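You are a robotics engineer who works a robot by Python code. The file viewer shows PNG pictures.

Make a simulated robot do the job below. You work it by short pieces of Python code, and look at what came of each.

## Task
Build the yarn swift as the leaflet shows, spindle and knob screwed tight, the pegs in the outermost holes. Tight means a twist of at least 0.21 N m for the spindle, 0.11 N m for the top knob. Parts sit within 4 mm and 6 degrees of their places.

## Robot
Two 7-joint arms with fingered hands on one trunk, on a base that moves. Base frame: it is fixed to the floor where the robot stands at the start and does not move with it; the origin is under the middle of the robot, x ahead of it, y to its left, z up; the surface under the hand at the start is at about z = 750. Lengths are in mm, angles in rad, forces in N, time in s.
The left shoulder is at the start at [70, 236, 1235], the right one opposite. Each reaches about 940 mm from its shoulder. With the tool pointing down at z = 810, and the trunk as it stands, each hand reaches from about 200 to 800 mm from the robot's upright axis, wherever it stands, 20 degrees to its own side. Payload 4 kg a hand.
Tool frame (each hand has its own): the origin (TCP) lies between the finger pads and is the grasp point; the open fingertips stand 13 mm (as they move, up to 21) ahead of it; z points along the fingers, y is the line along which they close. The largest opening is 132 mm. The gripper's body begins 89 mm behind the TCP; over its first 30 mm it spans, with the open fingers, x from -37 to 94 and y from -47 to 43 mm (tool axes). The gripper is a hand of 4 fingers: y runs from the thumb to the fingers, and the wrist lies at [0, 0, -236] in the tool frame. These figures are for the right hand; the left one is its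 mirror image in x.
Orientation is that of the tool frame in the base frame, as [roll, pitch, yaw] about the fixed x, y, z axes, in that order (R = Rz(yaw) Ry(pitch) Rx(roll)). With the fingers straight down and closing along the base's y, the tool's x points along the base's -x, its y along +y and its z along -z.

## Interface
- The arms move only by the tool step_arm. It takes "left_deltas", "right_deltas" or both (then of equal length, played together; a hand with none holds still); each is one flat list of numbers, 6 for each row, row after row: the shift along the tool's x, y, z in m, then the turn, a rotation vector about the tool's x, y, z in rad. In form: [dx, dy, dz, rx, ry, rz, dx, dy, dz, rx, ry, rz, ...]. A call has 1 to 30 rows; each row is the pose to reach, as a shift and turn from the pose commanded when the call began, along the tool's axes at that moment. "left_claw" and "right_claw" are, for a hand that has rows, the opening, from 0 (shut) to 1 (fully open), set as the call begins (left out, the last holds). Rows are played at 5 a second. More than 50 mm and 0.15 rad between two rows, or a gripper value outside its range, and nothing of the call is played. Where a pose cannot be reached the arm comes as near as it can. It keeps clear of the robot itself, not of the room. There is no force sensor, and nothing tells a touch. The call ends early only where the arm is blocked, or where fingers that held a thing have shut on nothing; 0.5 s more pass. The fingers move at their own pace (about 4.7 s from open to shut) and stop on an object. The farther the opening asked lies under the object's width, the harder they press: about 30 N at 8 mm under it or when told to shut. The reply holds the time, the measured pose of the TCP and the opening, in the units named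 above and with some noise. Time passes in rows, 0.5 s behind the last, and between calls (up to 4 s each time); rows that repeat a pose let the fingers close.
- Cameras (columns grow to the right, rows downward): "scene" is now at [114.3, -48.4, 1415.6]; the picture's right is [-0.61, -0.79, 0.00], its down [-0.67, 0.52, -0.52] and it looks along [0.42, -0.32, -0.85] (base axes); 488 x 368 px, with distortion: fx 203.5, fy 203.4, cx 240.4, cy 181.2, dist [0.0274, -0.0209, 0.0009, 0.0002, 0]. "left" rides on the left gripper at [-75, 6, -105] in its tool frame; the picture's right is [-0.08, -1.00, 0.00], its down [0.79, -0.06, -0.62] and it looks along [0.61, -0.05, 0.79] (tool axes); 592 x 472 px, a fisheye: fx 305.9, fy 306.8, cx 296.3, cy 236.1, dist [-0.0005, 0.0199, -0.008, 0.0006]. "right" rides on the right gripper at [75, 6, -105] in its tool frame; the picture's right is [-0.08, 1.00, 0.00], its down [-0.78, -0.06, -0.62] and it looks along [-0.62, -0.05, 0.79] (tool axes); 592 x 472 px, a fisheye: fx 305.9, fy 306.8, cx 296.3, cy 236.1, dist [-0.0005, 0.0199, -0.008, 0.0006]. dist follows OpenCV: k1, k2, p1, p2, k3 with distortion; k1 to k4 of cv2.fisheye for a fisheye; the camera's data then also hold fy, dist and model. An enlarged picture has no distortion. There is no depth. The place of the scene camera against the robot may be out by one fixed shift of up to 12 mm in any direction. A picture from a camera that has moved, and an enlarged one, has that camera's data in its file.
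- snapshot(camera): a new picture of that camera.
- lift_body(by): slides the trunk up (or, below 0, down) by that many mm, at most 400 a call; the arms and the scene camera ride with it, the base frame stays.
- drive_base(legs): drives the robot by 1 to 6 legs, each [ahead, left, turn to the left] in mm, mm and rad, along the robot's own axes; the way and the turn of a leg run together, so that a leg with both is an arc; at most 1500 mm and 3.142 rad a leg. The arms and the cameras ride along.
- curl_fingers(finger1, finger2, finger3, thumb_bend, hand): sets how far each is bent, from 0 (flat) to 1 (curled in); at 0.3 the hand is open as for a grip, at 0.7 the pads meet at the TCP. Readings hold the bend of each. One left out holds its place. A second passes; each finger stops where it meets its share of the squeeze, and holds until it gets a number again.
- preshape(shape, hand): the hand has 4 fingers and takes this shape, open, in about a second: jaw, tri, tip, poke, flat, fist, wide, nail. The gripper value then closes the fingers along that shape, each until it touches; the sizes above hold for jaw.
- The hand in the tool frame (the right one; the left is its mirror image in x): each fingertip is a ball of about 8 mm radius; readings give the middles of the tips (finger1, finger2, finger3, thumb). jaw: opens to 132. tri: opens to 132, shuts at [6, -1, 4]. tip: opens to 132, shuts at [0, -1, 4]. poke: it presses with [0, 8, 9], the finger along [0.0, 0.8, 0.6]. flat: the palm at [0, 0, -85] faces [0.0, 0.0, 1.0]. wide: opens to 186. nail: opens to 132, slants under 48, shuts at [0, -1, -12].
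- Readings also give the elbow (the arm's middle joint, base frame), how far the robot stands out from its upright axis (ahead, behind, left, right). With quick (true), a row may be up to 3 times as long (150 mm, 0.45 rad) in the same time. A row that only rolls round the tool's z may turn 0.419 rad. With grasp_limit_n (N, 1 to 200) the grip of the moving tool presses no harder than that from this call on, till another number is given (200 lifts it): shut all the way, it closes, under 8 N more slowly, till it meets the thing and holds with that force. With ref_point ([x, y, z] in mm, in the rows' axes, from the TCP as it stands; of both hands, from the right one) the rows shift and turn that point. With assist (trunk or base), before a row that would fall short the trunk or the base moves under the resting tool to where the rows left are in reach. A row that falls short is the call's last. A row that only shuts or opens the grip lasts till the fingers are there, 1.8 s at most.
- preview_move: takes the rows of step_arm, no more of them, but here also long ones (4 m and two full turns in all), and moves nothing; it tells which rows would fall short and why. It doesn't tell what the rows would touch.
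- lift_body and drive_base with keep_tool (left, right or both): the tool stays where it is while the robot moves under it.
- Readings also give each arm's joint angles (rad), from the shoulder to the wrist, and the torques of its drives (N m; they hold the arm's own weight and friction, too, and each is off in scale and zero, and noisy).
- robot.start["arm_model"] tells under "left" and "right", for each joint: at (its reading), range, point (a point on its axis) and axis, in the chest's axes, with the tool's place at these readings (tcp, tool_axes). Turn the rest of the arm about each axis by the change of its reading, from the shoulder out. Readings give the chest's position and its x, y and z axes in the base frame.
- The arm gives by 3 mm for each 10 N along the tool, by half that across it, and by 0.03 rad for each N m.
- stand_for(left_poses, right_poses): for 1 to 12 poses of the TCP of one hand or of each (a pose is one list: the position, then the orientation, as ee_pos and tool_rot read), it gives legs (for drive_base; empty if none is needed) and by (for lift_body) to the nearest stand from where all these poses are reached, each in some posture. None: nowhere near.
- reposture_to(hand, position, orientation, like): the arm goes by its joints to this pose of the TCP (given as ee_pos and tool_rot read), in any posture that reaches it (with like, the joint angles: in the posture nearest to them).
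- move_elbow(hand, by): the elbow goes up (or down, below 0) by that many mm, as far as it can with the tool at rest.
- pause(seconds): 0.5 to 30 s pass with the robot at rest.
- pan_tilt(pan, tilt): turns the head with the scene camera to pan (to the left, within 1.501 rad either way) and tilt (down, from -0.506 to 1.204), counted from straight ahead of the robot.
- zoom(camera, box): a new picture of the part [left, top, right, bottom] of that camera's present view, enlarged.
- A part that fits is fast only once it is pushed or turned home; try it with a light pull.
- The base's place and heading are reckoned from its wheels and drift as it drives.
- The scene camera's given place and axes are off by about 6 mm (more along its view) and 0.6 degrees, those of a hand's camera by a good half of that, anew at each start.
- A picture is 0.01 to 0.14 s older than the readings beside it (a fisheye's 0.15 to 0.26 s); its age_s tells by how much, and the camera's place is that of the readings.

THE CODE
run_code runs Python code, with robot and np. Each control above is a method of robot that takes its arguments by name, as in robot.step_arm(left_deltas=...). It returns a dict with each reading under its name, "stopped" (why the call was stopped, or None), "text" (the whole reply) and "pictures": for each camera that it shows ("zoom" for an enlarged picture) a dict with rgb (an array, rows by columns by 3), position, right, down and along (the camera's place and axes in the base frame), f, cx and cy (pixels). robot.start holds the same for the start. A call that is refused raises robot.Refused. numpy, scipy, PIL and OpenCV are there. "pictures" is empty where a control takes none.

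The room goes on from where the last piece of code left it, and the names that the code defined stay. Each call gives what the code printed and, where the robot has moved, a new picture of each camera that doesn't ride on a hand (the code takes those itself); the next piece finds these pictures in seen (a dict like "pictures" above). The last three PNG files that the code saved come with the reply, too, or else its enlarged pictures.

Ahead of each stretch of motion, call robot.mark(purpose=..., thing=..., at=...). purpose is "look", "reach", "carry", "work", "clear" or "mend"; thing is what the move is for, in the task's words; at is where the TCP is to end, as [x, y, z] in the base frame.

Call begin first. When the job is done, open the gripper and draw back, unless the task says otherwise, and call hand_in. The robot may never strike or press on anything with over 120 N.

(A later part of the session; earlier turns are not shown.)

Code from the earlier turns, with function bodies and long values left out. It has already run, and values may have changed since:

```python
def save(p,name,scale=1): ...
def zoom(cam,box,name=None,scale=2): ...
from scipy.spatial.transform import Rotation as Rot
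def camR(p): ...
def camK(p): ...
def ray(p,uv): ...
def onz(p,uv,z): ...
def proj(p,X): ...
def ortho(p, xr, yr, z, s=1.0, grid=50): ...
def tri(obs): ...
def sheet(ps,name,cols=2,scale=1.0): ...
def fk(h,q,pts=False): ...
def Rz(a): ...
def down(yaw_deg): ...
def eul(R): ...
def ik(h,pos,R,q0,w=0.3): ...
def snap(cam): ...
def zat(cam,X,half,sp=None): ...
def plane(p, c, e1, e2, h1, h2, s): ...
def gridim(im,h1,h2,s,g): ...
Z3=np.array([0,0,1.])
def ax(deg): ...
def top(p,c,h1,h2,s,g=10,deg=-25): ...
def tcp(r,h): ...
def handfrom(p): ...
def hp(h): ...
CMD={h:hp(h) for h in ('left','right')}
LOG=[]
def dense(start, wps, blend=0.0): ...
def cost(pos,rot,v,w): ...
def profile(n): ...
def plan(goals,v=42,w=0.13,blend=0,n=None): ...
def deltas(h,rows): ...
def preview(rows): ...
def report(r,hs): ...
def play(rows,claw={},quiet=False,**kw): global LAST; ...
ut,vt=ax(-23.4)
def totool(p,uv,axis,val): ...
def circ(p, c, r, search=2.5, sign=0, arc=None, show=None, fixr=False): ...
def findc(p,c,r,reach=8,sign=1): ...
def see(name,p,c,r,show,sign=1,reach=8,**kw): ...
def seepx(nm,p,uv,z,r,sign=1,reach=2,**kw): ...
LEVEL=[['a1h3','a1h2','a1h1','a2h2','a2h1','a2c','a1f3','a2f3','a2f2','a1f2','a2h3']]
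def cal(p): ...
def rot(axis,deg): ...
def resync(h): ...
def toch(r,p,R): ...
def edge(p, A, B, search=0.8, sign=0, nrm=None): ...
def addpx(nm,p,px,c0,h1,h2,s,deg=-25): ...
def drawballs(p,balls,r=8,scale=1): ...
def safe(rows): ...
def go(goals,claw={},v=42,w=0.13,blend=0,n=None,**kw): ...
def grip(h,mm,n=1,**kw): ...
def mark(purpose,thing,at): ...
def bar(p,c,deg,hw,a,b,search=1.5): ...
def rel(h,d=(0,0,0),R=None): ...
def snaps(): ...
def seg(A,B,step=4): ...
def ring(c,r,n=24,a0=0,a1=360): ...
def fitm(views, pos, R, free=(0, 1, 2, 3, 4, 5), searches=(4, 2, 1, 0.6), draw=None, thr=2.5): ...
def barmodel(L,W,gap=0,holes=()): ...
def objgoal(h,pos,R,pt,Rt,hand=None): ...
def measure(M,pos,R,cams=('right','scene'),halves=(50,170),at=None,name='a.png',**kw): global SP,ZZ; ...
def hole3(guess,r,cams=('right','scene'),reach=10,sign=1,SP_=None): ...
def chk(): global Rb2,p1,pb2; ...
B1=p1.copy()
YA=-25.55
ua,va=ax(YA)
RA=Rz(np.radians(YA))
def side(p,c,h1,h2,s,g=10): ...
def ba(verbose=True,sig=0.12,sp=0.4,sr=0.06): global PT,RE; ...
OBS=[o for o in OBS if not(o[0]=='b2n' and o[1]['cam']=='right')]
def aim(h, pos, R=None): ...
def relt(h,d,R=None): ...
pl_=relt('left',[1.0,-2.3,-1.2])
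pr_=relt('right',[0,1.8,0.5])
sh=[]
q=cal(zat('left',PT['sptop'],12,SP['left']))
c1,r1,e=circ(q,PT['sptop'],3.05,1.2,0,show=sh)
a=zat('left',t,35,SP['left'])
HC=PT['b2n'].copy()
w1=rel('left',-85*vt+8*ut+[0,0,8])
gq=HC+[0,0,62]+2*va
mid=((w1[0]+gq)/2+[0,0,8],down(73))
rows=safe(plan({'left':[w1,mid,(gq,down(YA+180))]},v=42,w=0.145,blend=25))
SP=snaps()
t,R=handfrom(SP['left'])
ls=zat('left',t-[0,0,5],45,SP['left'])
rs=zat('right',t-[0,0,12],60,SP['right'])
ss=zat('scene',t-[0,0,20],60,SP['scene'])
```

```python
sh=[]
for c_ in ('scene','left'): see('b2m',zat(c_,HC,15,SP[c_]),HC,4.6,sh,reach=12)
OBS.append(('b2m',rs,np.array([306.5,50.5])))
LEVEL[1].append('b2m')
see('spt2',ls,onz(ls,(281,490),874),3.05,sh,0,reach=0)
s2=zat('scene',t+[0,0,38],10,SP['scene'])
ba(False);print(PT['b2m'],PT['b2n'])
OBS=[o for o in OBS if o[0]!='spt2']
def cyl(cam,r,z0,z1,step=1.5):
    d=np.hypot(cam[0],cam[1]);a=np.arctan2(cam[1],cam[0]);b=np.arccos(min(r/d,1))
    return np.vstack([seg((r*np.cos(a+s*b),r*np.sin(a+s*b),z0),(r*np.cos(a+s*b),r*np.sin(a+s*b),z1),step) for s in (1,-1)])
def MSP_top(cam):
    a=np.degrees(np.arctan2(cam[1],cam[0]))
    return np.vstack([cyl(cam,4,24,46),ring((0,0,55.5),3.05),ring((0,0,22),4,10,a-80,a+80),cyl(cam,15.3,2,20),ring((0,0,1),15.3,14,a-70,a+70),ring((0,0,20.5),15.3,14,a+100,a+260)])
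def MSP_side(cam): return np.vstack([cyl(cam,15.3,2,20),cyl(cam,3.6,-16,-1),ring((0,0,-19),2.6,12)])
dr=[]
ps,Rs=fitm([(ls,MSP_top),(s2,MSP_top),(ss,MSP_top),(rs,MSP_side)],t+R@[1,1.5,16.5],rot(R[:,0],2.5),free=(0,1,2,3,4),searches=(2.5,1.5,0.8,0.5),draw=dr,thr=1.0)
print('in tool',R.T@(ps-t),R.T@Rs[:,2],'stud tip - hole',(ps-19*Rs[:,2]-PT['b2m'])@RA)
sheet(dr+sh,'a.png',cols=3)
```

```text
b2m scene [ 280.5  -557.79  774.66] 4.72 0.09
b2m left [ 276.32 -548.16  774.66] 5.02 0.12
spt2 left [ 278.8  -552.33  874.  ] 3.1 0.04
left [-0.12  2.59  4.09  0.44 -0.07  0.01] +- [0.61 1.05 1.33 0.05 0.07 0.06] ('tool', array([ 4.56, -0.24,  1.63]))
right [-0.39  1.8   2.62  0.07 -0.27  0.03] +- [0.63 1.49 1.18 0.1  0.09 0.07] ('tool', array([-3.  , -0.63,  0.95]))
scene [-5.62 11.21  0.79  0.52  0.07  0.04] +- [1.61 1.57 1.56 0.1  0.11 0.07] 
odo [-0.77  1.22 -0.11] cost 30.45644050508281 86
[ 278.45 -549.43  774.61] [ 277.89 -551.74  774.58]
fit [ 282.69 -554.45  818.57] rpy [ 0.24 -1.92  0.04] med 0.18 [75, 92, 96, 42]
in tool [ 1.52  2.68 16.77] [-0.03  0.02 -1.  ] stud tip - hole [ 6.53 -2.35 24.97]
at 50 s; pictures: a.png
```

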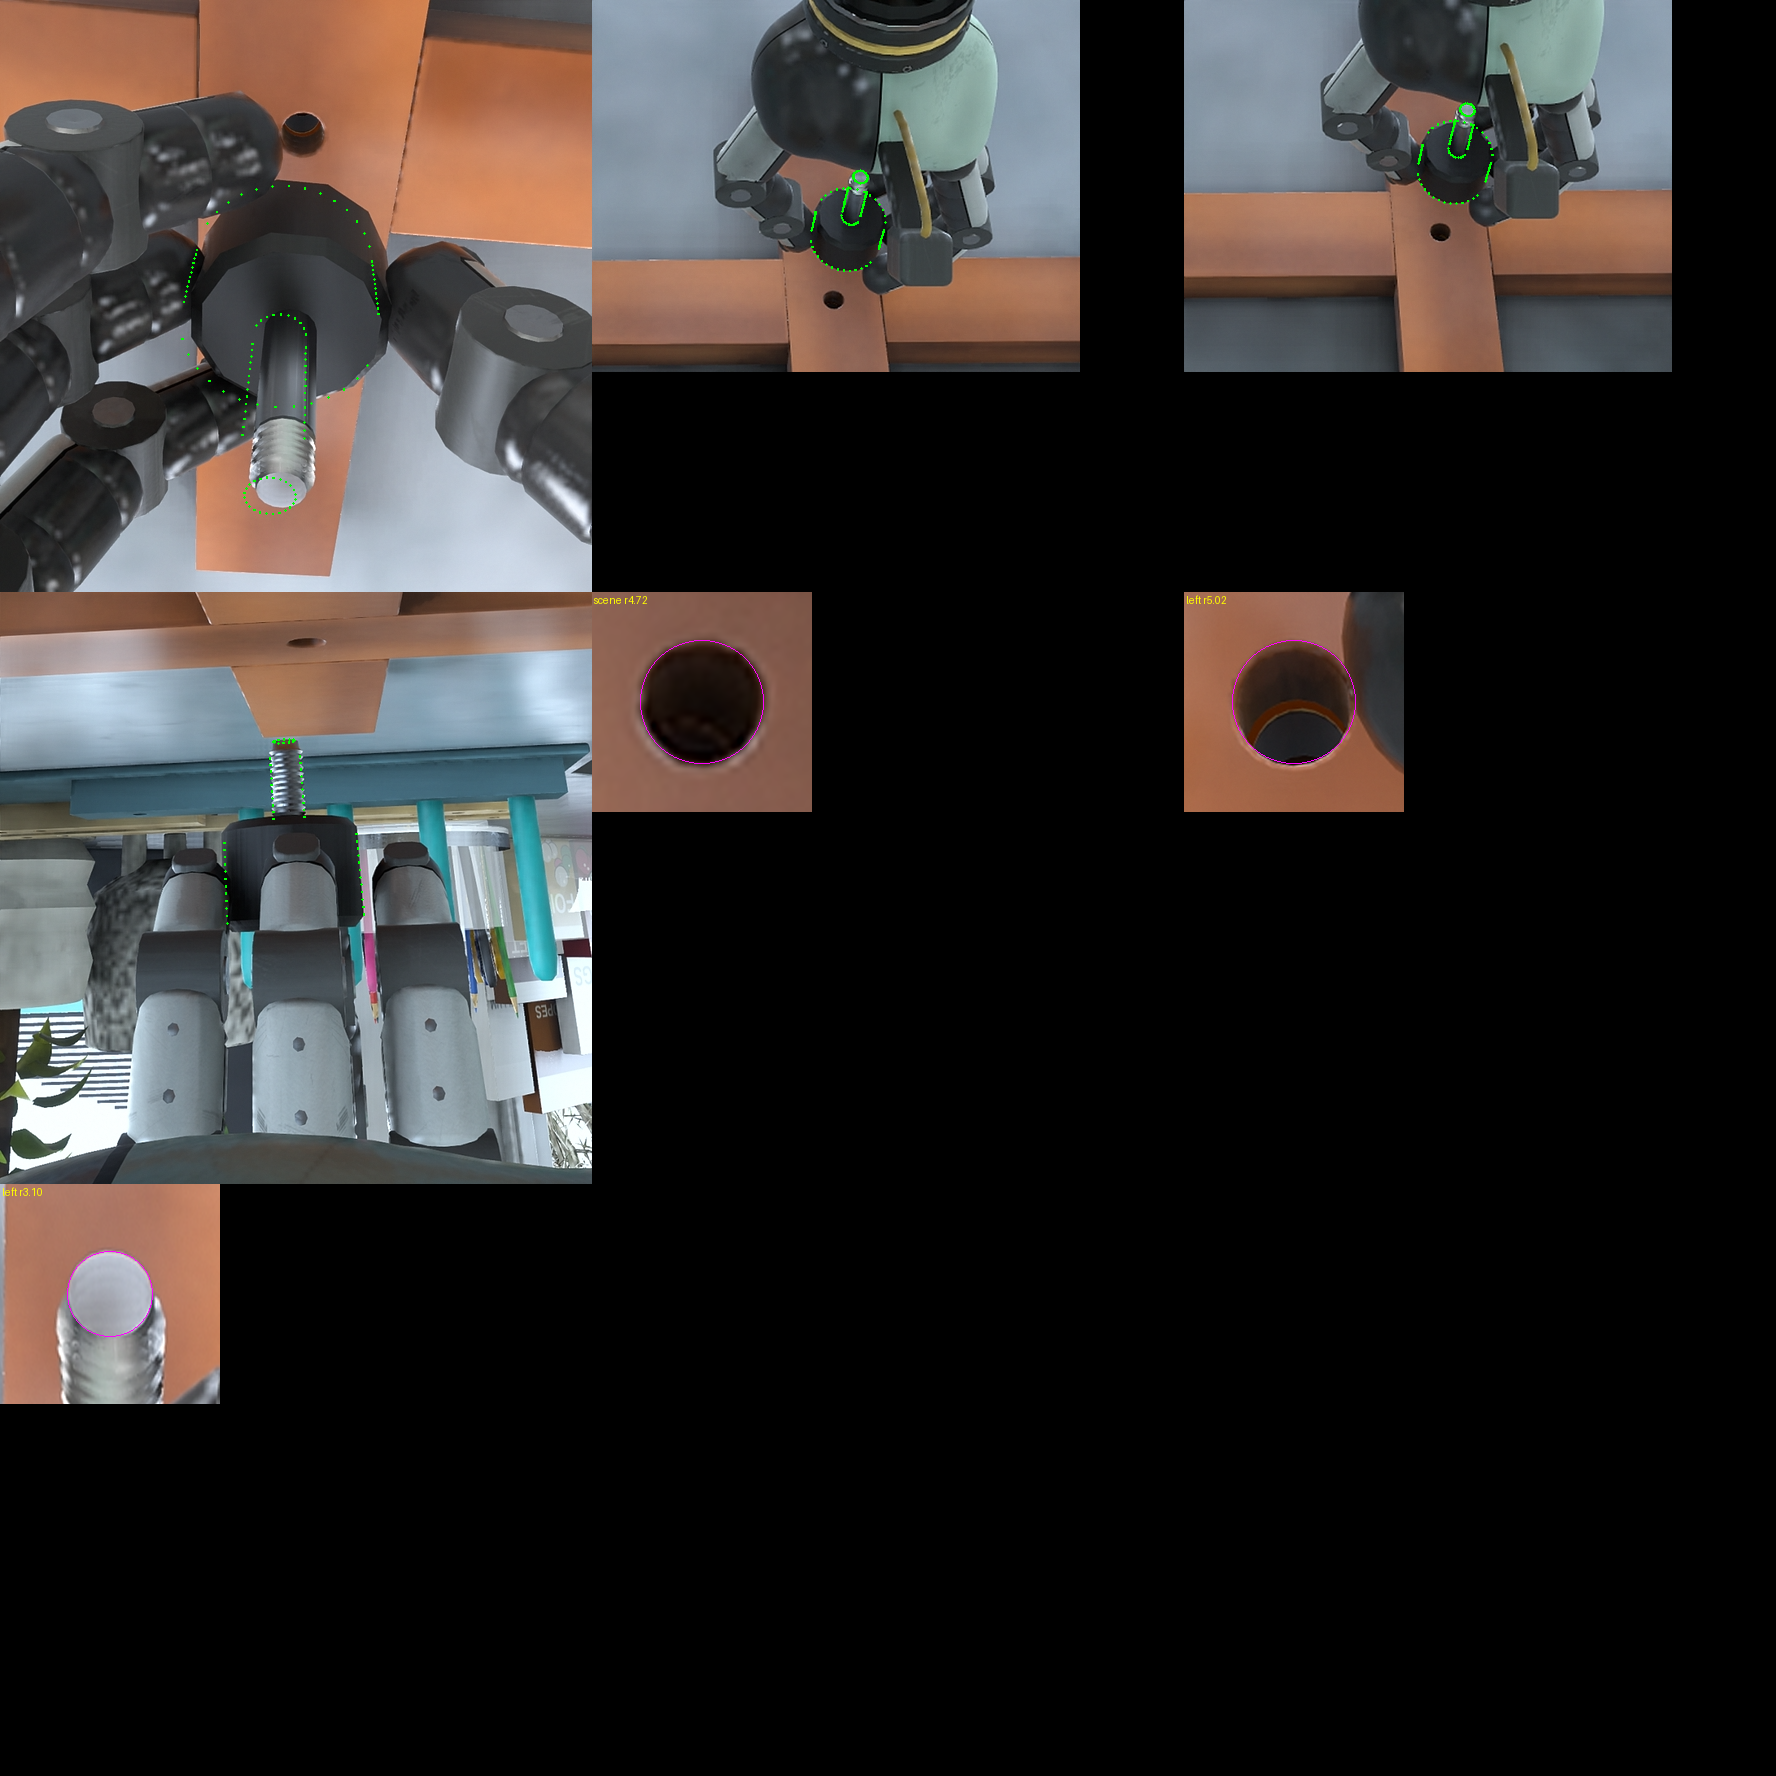

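```python
for n_,p,uv in OBS:
    if n_=='b2m': print(p['cam'],(onz(cal(p),uv,774.6)-PT['b2m'])@RA, RE[(p['cam'],)+tuple(np.round(p['position'],2))])
def tie(p,name):
    # shift this picture's camera so that it sees the landmark where the fit has it
    for n_,p0,uv in OBS[::-1]:
        if n_==name and p0['cam']==p['cam']:
            q=cal(p0);d=ray(q,uv)[0];e=PT[name]-q['position'];e-=d*(e@d)
            p=dict(p);p['position']=np.array(p['position'])+e;return p
dr=[]
ps,Rs=fitm([(tie(ls,'b2m'),MSP_top),(tie(ss,'b2m'),MSP_top),(tie(rs,'b2m'),MSP_side)],t+R@[1.4,1.3,16.7],Rs,free=(0,1,2,3,4),searches=(1.2,0.8,0.5),draw=dr,thr=1.0)
print('in tool',R.T@(ps-t),R.T@Rs[:,2],'stud tip - hole',(ps-19*Rs[:,2]-PT['b2m'])@RA)
sheet(dr,'a.png',cols=3)
ps_,Rs_=fitm([(ls,MSP_top),(rs,MSP_side)],t+R@[1.4,1.3,16.7],Rs,free=(0,1,2,3,4),searches=(1.2,0.8,0.5),thr=1.0)
print('in tool',R.T@(ps_-t),R.T@Rs_[:,2],'stud tip - hole',(ps_-19*Rs_[:,2]-PT['b2m'])@RA)
MX=np.vstack([barmodel(300,44,0,[((0,0,0),4.7)]),barmodel(300,44,22.4)@np.kron(np.eye(2),Rz(np.pi/2).T)])
dr=[]
for c_ in ('left','scene'):
    fitm([(zat(c_,HC,h_,SP[c_]),MX) for h_ in (50,150)],PT['b2m'],RA,free=(0,1,2,5) if c_=='left' else (0,1,5),searches=(2.5,1.2,0.6),draw=dr)
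fitm([(zat(c_,HC,h_,SP[c_]),MX) for h_ in (50,150) for c_ in SP],PT['b2m'],RA,searches=(2.5,1.2,0.6))
sheet(dr,'b.png')
```

```text
scene [ 0.63 -1.11 -0.01] [ 0.01  0.22 -0.07  0.06  0.    0.02]
left [ 0.02  0.11 -0.01] [-0.05 -0.07 -0.01 -0.    0.   -0.  ]
right [-0.07  3.33 -0.01] [ 0.03 -0.15 -0.48 -0.05  0.02 -0.01]
fit [ 283.37 -553.2   817.52] rpy [ 0.41 -2.06  0.03] med 0.15 [85, 91, 47]
in tool [ 1.59  1.27 17.82] [-0.03  0.02 -1.  ] stud tip - hole [ 6.62 -0.86 23.92]
fit [ 283.28 -552.62  817.35] rpy [ 1.04 -1.83  0.01] med 0.10 [99, 44]
in tool [ 1.26  0.78 18.  ] [-0.02  0.03 -1.  ] stud tip - hole [ 6.13 -0.22 23.75]
fit [ 277.68 -549.28  775.48] rpy [  0.     0.   -25.65] med 0.25 [90, 314]
fit [ 278.4  -550.79  774.61] rpy [  0.     0.   -25.73] med 0.17 [186, 237]
fit [ 278.01 -550.15  775.58] rpy [ -0.13   0.07 -25.83] med 0.26 [58, 212, 187, 307, 308, 223]
at 50 s; pictures: a.png, b.png
```

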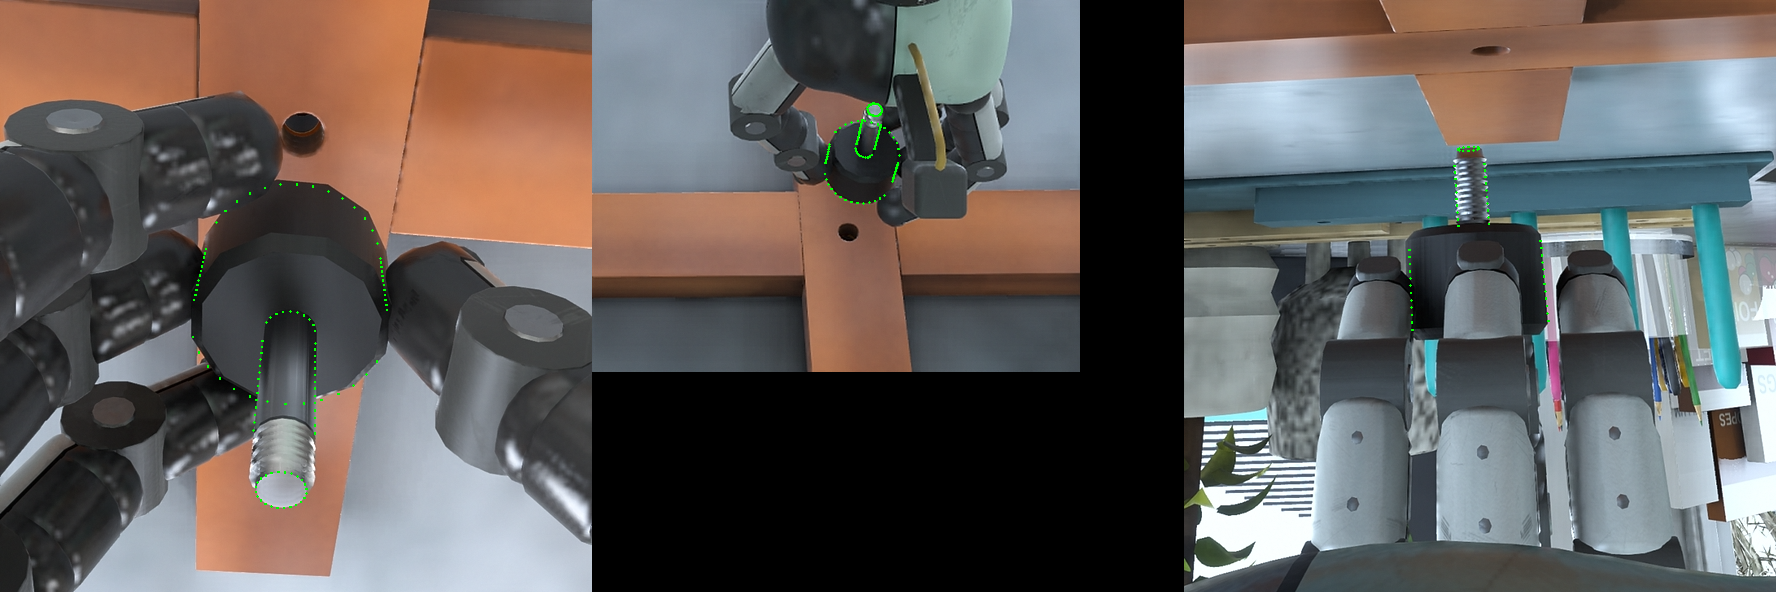

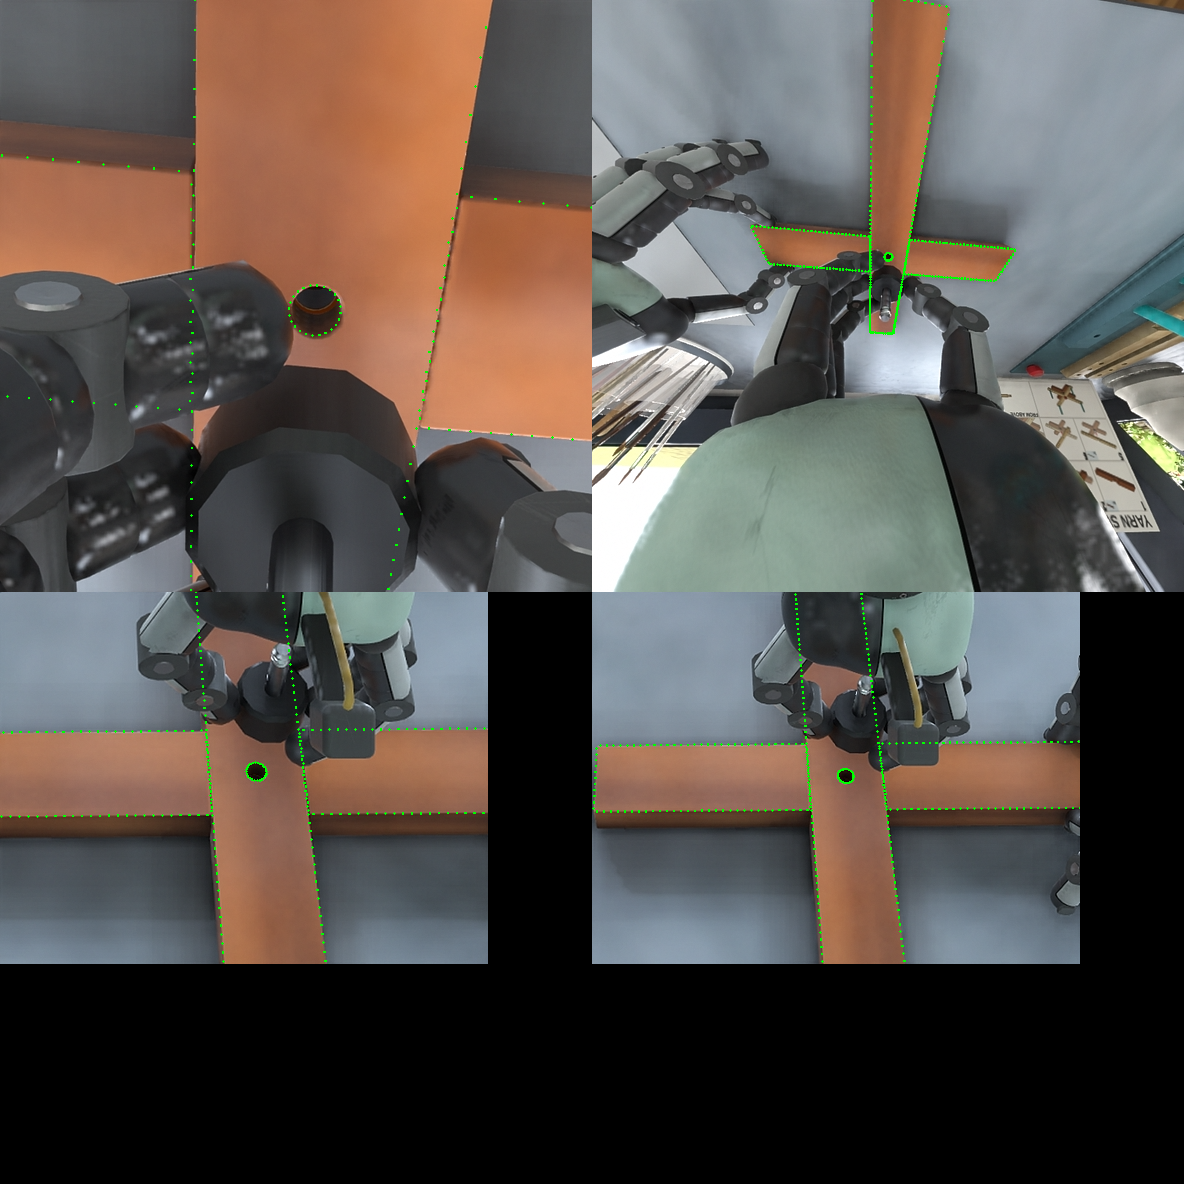

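```python
HC=PT['b2m'].copy();HC[2]=775
ps=(ps+ps_)/2;Rs=Rot.from_matrix([Rs,Rs_]).mean().as_matrix()
SPT=(R.T@(ps-t),R.T@Rs)
def held(T_,h='left'):
    t,R=hp(h);return t+R@T_[0],R@T_[1]
def upright(Rs):
    a=np.cross(Rs[:,2],Z3);return Rot.from_rotvec(a).as_matrix()@Rs
r=go({'left':[objgoal('left',ps,Rs,HC+[0,0,22.5],upright(Rs))]},v=9)
```

```text
left at [ 277.97 -547.01  814.28] err [ 3.4  -0.38 -2.44] rot err deg [ 0.02 -0.15  0.19] gap 19.7
   q [1.557, 0.314, -1.901, 1.712, -1.208, -0.038, 1.702] tq [21.69, -0.6, 7.01, 0.3, 0.1, -0.02, 0.13]
   tips [[-22.8, 14.5, 4.2], [-0.1, 23.5, 5.9], [23.2, 11.9, 3.5], [-0.1, -20.3, 3.9]]
at 52 s; pictures: scene
```

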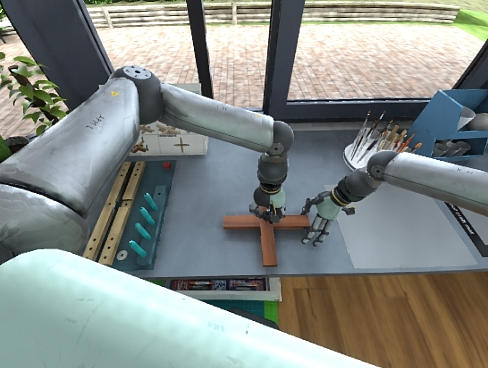

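```python
def chks():
    global SP,ps,Rs,ls,rs,ss
    SP=snaps();t,R=handfrom(SP['left']);ps,Rs=held(SPT);print('by hand pose: tip - hole',(ps-19*Rs[:,2]-HC)@RA,np.degrees(Rs[:,2]@RA))
    ls=zat('left',t-[0,0,5],45,SP['left']);rs=zat('right',HC+[0,0,18],40,SP['right']);ss=zat('scene',t-[0,0,20],60,SP['scene']);dr=[]
    ps,Rs=fitm([(ls,MSP_top),(rs,MSP_side)],ps,Rs,free=(0,1,2,3,4),searches=(1.5,0.8,0.5),thr=1.0,draw=dr)
    print('in tool',R.T@(ps-t),R.T@Rs[:,2],'tip - hole',(ps-19*Rs[:,2]-HC)@RA,np.degrees(Rs[:,2]@RA))
    sheet([dr[0],side(rs,HC+[0,0,20],37,37,8,5),ss],'a.png',cols=3)
chks()
```

```text
by hand pose: tip - hole [-0.47  0.52  2.38] [ 0.05 -0.   57.3 ]
fit [ 279.26 -548.56  794.88] rpy [ 0.76  0.52 -0.08] med 0.10 [97, 44]
in tool [ 2.27  0.37 19.38] [-0.01  0.03 -1.  ] tip - hole [0.09 1.29 0.88] [ 0.8  -0.47 57.29]
at 52 s; pictures: a.png
```

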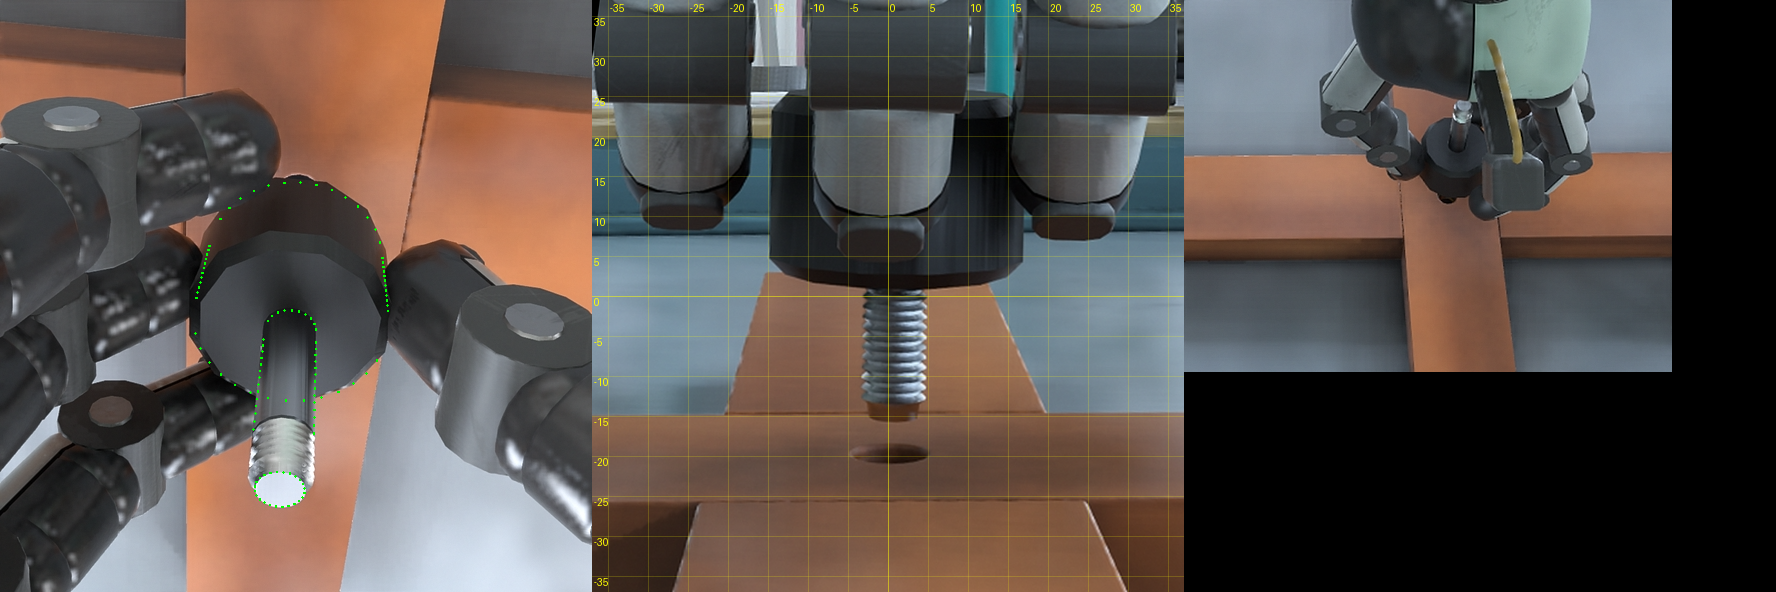

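```python
r=go({'left':[rel('left',-0.5*ua-0.6*va+[0,0,-3]),rel('left',-0.6*ua-0.7*va+[0,0,-17.5])]},v=5)
```

```text
left at [ 276.96 -548.37  798.23] err [ 3.23 -1.37 -0.99] rot err deg [ 0.06 -0.2   0.16] gap 19.9
   q [1.525, 0.3, -1.916, 1.681, -1.187, -0.061, 1.684] tq [21.83, -1.17, 7.13, 0.78, 0.75, -0.19, 0.05]
   tips [[-22.8, 14.5, 4.2], [-1.0, 22.9, 5.2], [23.2, 11.9, 3.5], [0.4, -21.1, 3.2]]
at 53 s; pictures: scene
```

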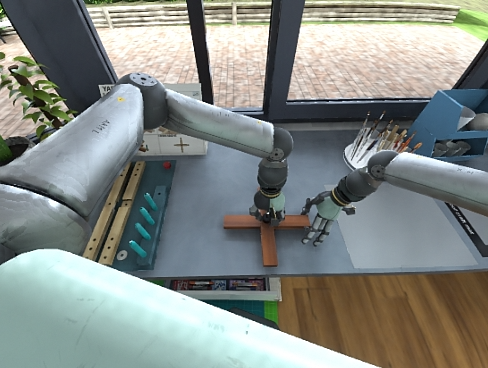

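```python
chks()
```

```text
by hand pose: tip - hole [ -0.78  -1.1  -13.68] [ 0.01 -0.06 57.3 ]
fit [ 277.62 -549.06  778.8 ] rpy [ 1.54  1.75 -0.09] med 0.11 [100, 38]
in tool [ 1.33 -0.11 19.41] [ 0.02  0.03 -1.  ] tip - hole [ -1.65   0.19 -15.19] [ 2.24 -0.64 57.25]
at 53 s; pictures: a.png
```

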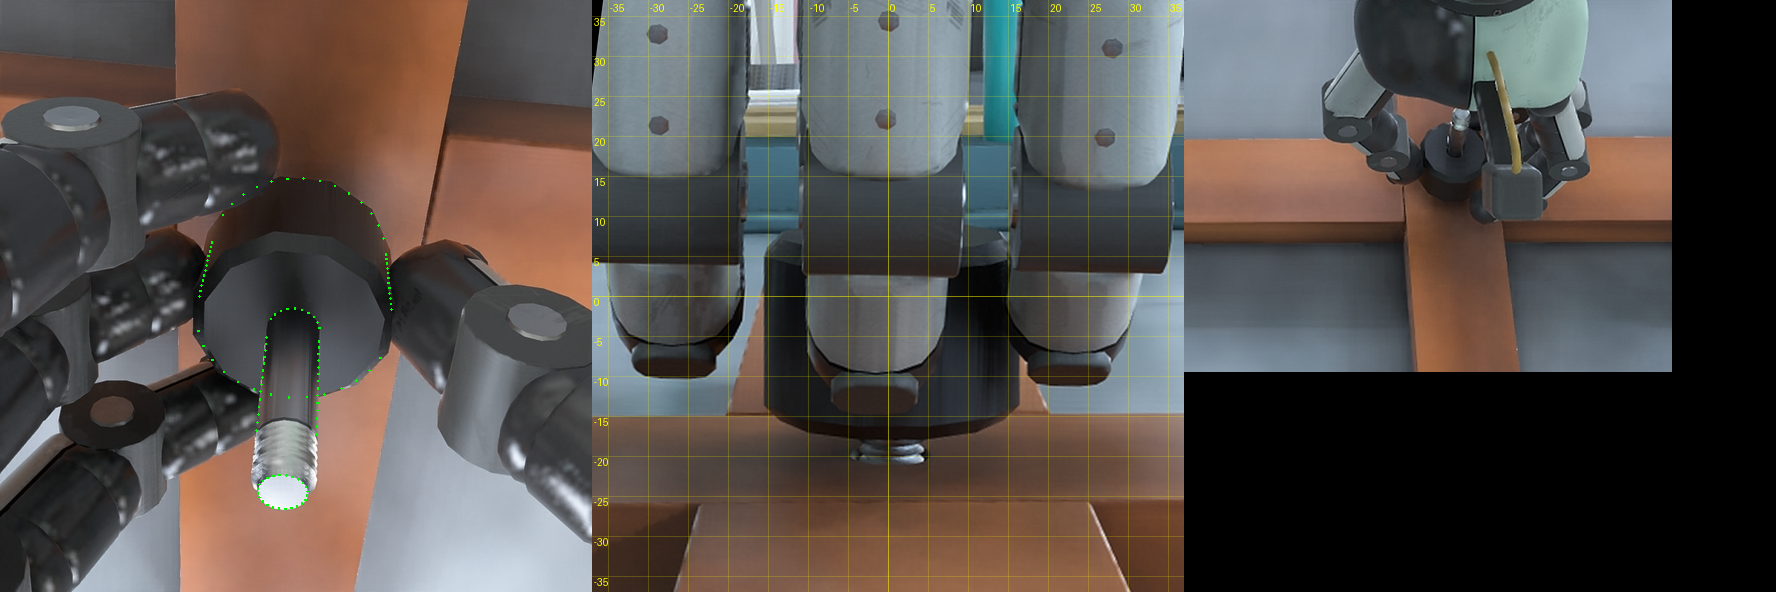

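```python
for h,cm,me,r in LOG:
    if h!='left': continue
    pc,Rc=fk(h,r[h+'_joint angles']);Rch=np.array(r['chest axes']).T;f=Rch@pc+r['chest position']
    print('%.1f'%r['clock'],'cam',me[0]-cm[0],'ee',np.array(r[h+'_ee_pos'])-cm[0],'fk',f-cm[0],'chest',r['chest position'],Rch[:2,2]*1000)
```

```text
8.1 cam [ 1.12 -2.51 -3.84] ee [ 1.06 -1.59 -3.6 ] fk [ 1.61 -0.47 -4.04] chest [-101.4, -253.8, 1234.5] [-5.3 -2.1]
12.0 cam [-0.9  -0.84  9.13] ee [-0.74 -0.27  9.  ] fk [-1.95  1.25  9.15] chest [-101.8, -253.8, 1234.6] [-4.6 -1.9]
20.0 cam [ 0.66  2.   -1.79] ee [ 0.14  2.91 -1.5 ] fk [-0.87  4.19 -1.28] chest [-101.6, -253.9, 1234.9] [-4.4 -2. ]
21.3 cam [ 0.89  1.46 -1.02] ee [ 2.24  1.29 -2.2 ] fk [ 0.93  2.7  -0.96] chest [-101.6, -253.8, 1234.9] [-4.4 -1.9]
22.9 cam [0.96 1.85 0.29] ee [ 1.74  0.59 -0.6 ] fk [-0.04  2.45 -0.45] chest [-101.4, -253.8, 1234.9] [-4.3 -1.8]
28.0 cam [ 0.91 -0.36 -1.28] ee [ 1.53 -0.12 -3.  ] fk [ 0.97  1.9  -2.36] chest [-101.7, -256.0, 1233.2] [-4.9 -3.5]
29.3 cam [2.29 0.22 1.16] ee [3.8  1.42 1.18] fk [3.93 1.78 1.11] chest [-101.7, -256.0, 1233.3] [-5.  -3.5]
30.0 cam [ 2.03  0.07 -1.01] ee [ 3.26  0.9  -1.22] fk [ 2.45  2.09 -1.22] chest [-101.7, -256.0, 1233.2] [-4.9 -3.5]
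31.0 cam [ 2.1  -0.96 -1.65] ee [ 2.31  1.18 -1.63] fk [ 2.01  1.24 -1.79] chest [-101.7, -256.0, 1233.2] [-4.9 -3.5]
32.4 cam [2.36 0.19 1.25] ee [ 2.23 -0.74  0.37] fk [ 1.8   1.59 -0.14] chest [-101.7, -256.1, 1233.2] [-4.9 -3.6]
33.0 cam [ 2.62 -0.07  3.76] ee [3.83 0.26 2.77] fk [3.27 0.85 4.12] chest [-102.2, -255.9, 1234.9] [-5.6 -2.6]
38.6 cam [-0.51 -1.82  0.69] ee [-0.62 -1.17 -1.  ] fk [ 1.01 -0.54  0.24] chest [-100.2, -255.2, 1234.9] [-4.6 -2.1]
40.9 cam [ 0.83  0.51 -1.55] ee [ 1.51  1.72 -1.91] fk [ 2.02  1.37 -1.16] chest [-100.1, -254.8, 1235.0] [-4.6 -1.8]
43.1 cam [-0.1  -0.01 -0.75] ee [ 1.14  0.04 -2.42] fk [ 1.93  1.21 -0.85] chest [-100.2, -255.4, 1234.9] [-4.7 -2.3]
44.8 cam [ 1.11  2.6  -1.12] ee [ 0.44  2.74 -1.42] fk [ 2.76  3.26 -0.56] chest [-100.0, -254.9, 1234.9] [-4.5 -1.9]
50.3 cam [ 3.57 -1.05 -1.32] ee [ 1.66  0.43 -1.66] fk [ 1.3   1.36 -0.08] chest [-102.4, -256.1, 1236.8] [-5.  -3.4]
51.6 cam [ 3.4  -0.38 -2.44] ee [ 3.43  0.82 -2.32] fk [1.82 1.5  0.19] chest [-102.4, -256.1, 1236.8] [-4.9 -3.4]
53.3 cam [ 3.23 -1.37 -0.99] ee [ 3.37 -1.3  -3.22] fk [ 1.58  0.67 -0.06] chest [-102.3, -256.1, 1236.8] [-4.9 -3.4]
at 53 s; pictures: none, as the robot has not moved
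```

```python
def fkw(r,h):
    pc,Rc=fk(h,r[h+'_joint angles']);Rch=np.array(r['chest axes']).T;return Rch@pc+r['chest position'],Rch@Rc
def report(r,hs):
    for h in hs:
        p,R=hp(h);LOG.append((h,CMD[h],(p,R),{k:v for k,v in r.items() if k!='pictures'}));f,Rf=fkw(r,h)
        print(h,'at',p,'err cam',p-CMD[h][0],'fk',f-CMD[h][0],'rot err',np.degrees(Rot.from_matrix(R@CMD[h][1].T).as_rotvec()),'gap',r[h+'_finger_gap'])
        print('   q',r[h+'_joint angles'],'tq',r[h+'_joint torques']);print('   tips',r[h+'_fingertips'])
def turnrows(h,pt_tool,ang,dz,w=0.148,n=None):
    # clockwise from above by ang about the upright through the tool point
    p0,R0_=CMD[h];c_=p0+R0_@np.array(pt_tool,float);m=n or 1
    while profile(m).sum()*w<abs(ang): m+=1
    s=np.cumsum(profile(m))/profile(m).sum()
    return [(c_+Rz(-ang*x)@(p0-c_)+[0,0,dz*x],Rz(-ang*x)@R0_) for x in s]
rs0=rs
mark('work','screw the spindle into the base',CMD['left'][0]-[0,0,5])
rows=safe({'left':turnrows('left',(1.3,0.5,5),4.15,-1.8)});print(len(rows['left']))
r=play(rows)
```

```text
Traceback (most recent call last):
  File "code50", line 17, in <module>
    rows=safe({'left':turnrows('left',(1.3,0.5,5),4.15,-1.8)});print(len(rows['left']))
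  File "code20", line 4, in safe
    if 'every row is in reach' not in t: raise RuntimeError(t)
                                         ^^^^^^^^^^^^^^^^^^^^^
RuntimeError: left hand would fall short: row 23, 24, 25, 26, 27, 28, 29, 30 (row 23: joint 5, 7 at its end (1 is at the shoulder); short by 1.0 mm and 1.623 rad; another posture of the arm reaches the last pose; with assist the robot looks for a place from which the rows are in reach)
left fingertips at the last pose, as now bent (base frame): [[294.0, -570.0, 792.0], [300.0, -546.0, 791.0], [286.0, -525.0, 791.0], [256.0, -552.0, 791.0]]
at 53 s; pictures: scene
```

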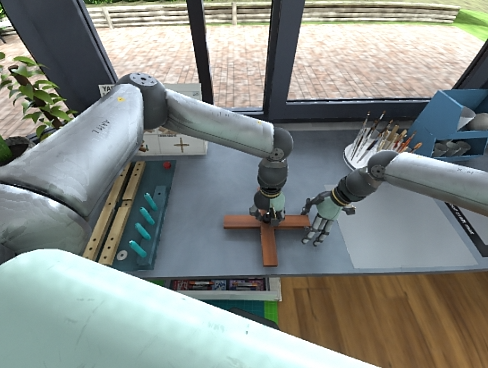

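```python
chks()
sheet([side(rs0,HC+[0,0,12],25,18,14,2),side(rs,HC+[0,0,12],25,18,14,2),zat('scene',HC+[0,0,80]-60*va,150,SP['scene']),SP['right']],'b.png')
```

```text
by hand pose: tip - hole [ -0.78  -1.1  -13.68] [ 0.01 -0.06 57.3 ]
fit [ 277.8  -549.08  778.94] rpy [ 1.45  1.38 -0.09] med 0.10 [99, 44]
in tool [ 1.49 -0.17 19.26] [ 0.01  0.04 -1.  ] tip - hole [ -1.36   0.28 -15.05] [ 1.87 -0.71 57.26]
at 53 s; pictures: a.png, b.png
```

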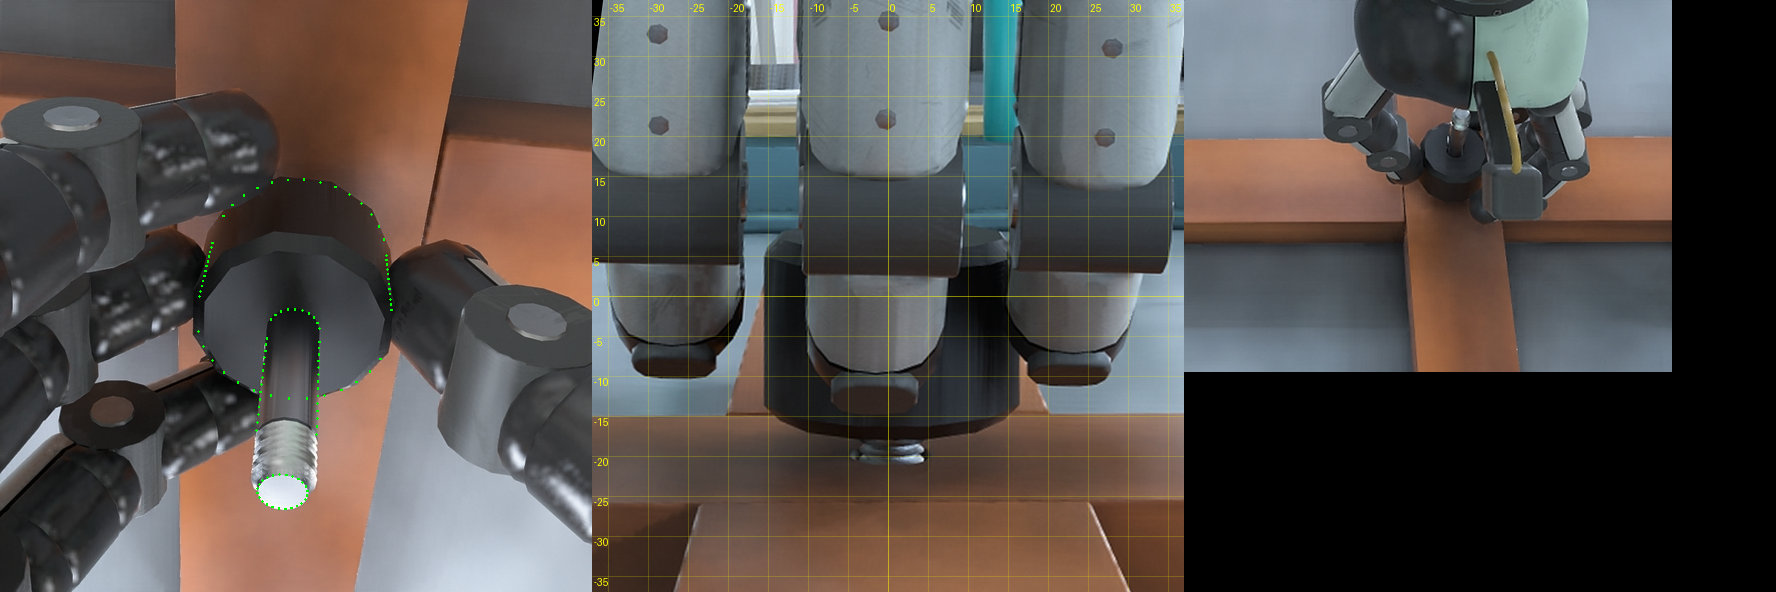

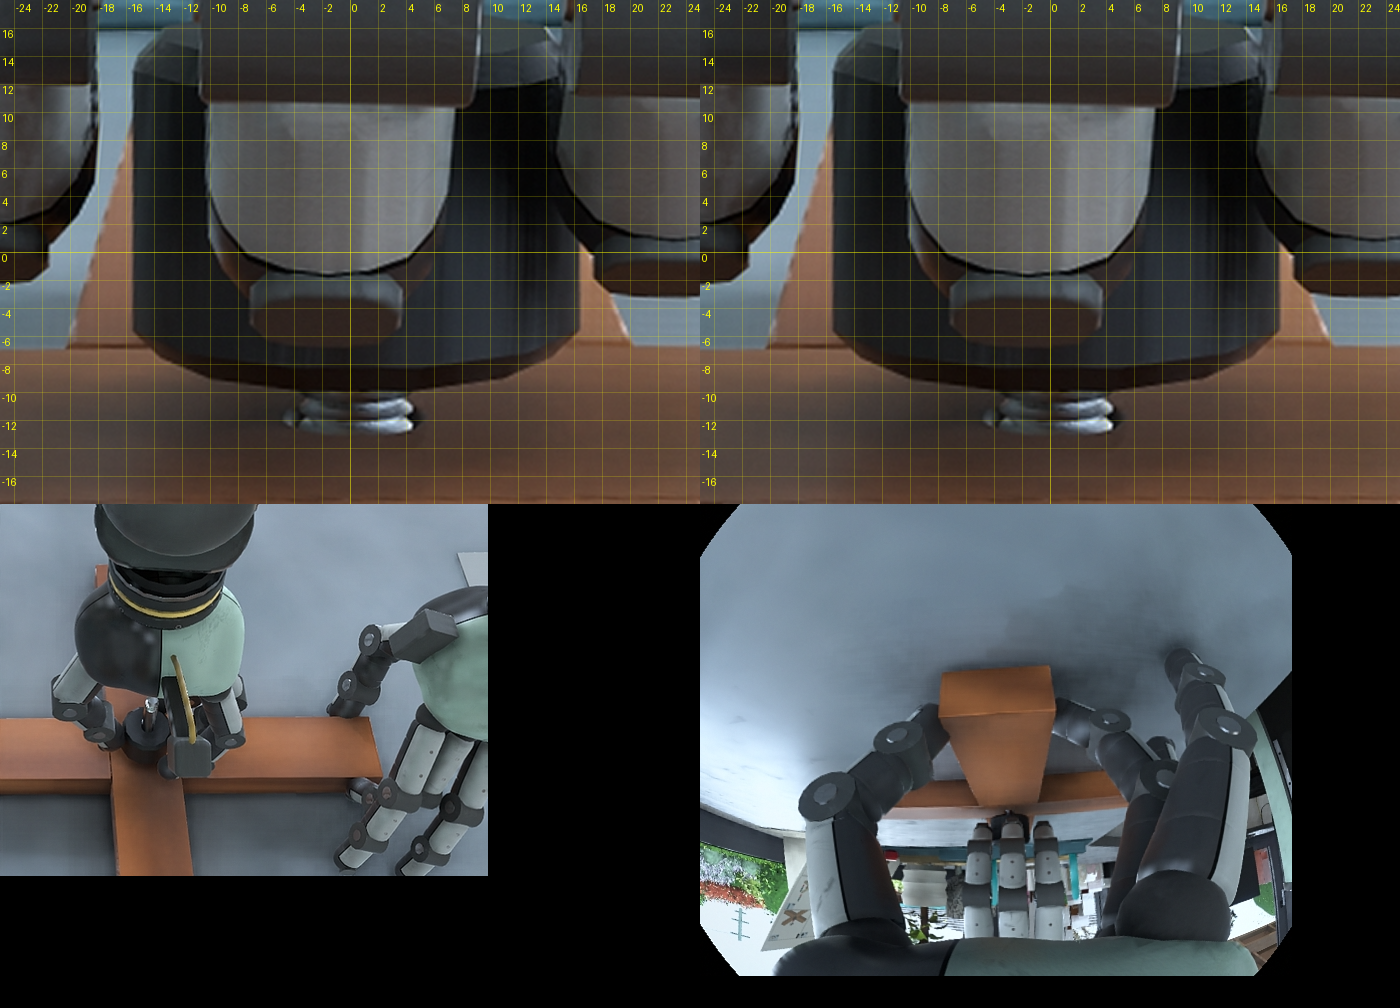

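```python
def deltas(h,rows):
    p0,R0_=CMD[h];o=[];prev=np.zeros(3)
    for p,R in rows:
        rv=Rot.from_matrix(R0_.T@R).as_rotvec();a=np.linalg.norm(rv)
        if a>1e-6: rv=min((rv/a*(a+2*np.pi*k) for k in (-1,0,1)),key=lambda x:np.linalg.norm(x-prev))
        prev=rv;o+=list(R0_.T@(p-p0)/1000)+list(rv)
    return [round(float(x),7) for x in o]
rows=safe({'left':turnrows('left',(1.3,0.5,5),4.15,-1.8)});print(len(rows['left']))
r=play(rows)
chks()
sheet([side(rs0,HC+[0,0,12],25,18,14,2),side(rs,HC+[0,0,12],25,18,14,2),zat('scene',HC+[0,0,80]-60*va,150,SP['scene']),SP['right']],'b.png')
```

```text
30
left at [ 274.78 -549.56  797.48] err cam [ 0.75 -0.25  0.06] fk [ 0.29  1.19 -0.82] rot err [-0.03 -0.05 -0.09] gap 19.9
   q [1.759, 0.147, -2.251, 1.749, -0.897, 0.042, -2.278] tq [21.19, 3.06, 4.03, -0.19, -0.94, 0.14, 0.09]
   tips [[-23.6, 11.5, 3.1], [-0.2, 23.1, 6.4], [22.8, 11.3, 3.7], [-0.2, -19.2, 4.1]]
by hand pose: tip - hole [ -2.42  -0.12 -14.43] [-0.21  0.11 57.3 ]
fit [ 275.87 -549.98  780.96] rpy [ -0.02  -0.12 121.86] med 0.11 [104, 29]
in tool [-0.11  0.59 16.55] [-0.03  0.03 -1.  ] tip - hole [ -2.12  -1.58 -13.04] [ 0.09 -0.08 57.3 ]
at 60 s; pictures: scene, a.png, b.png
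```

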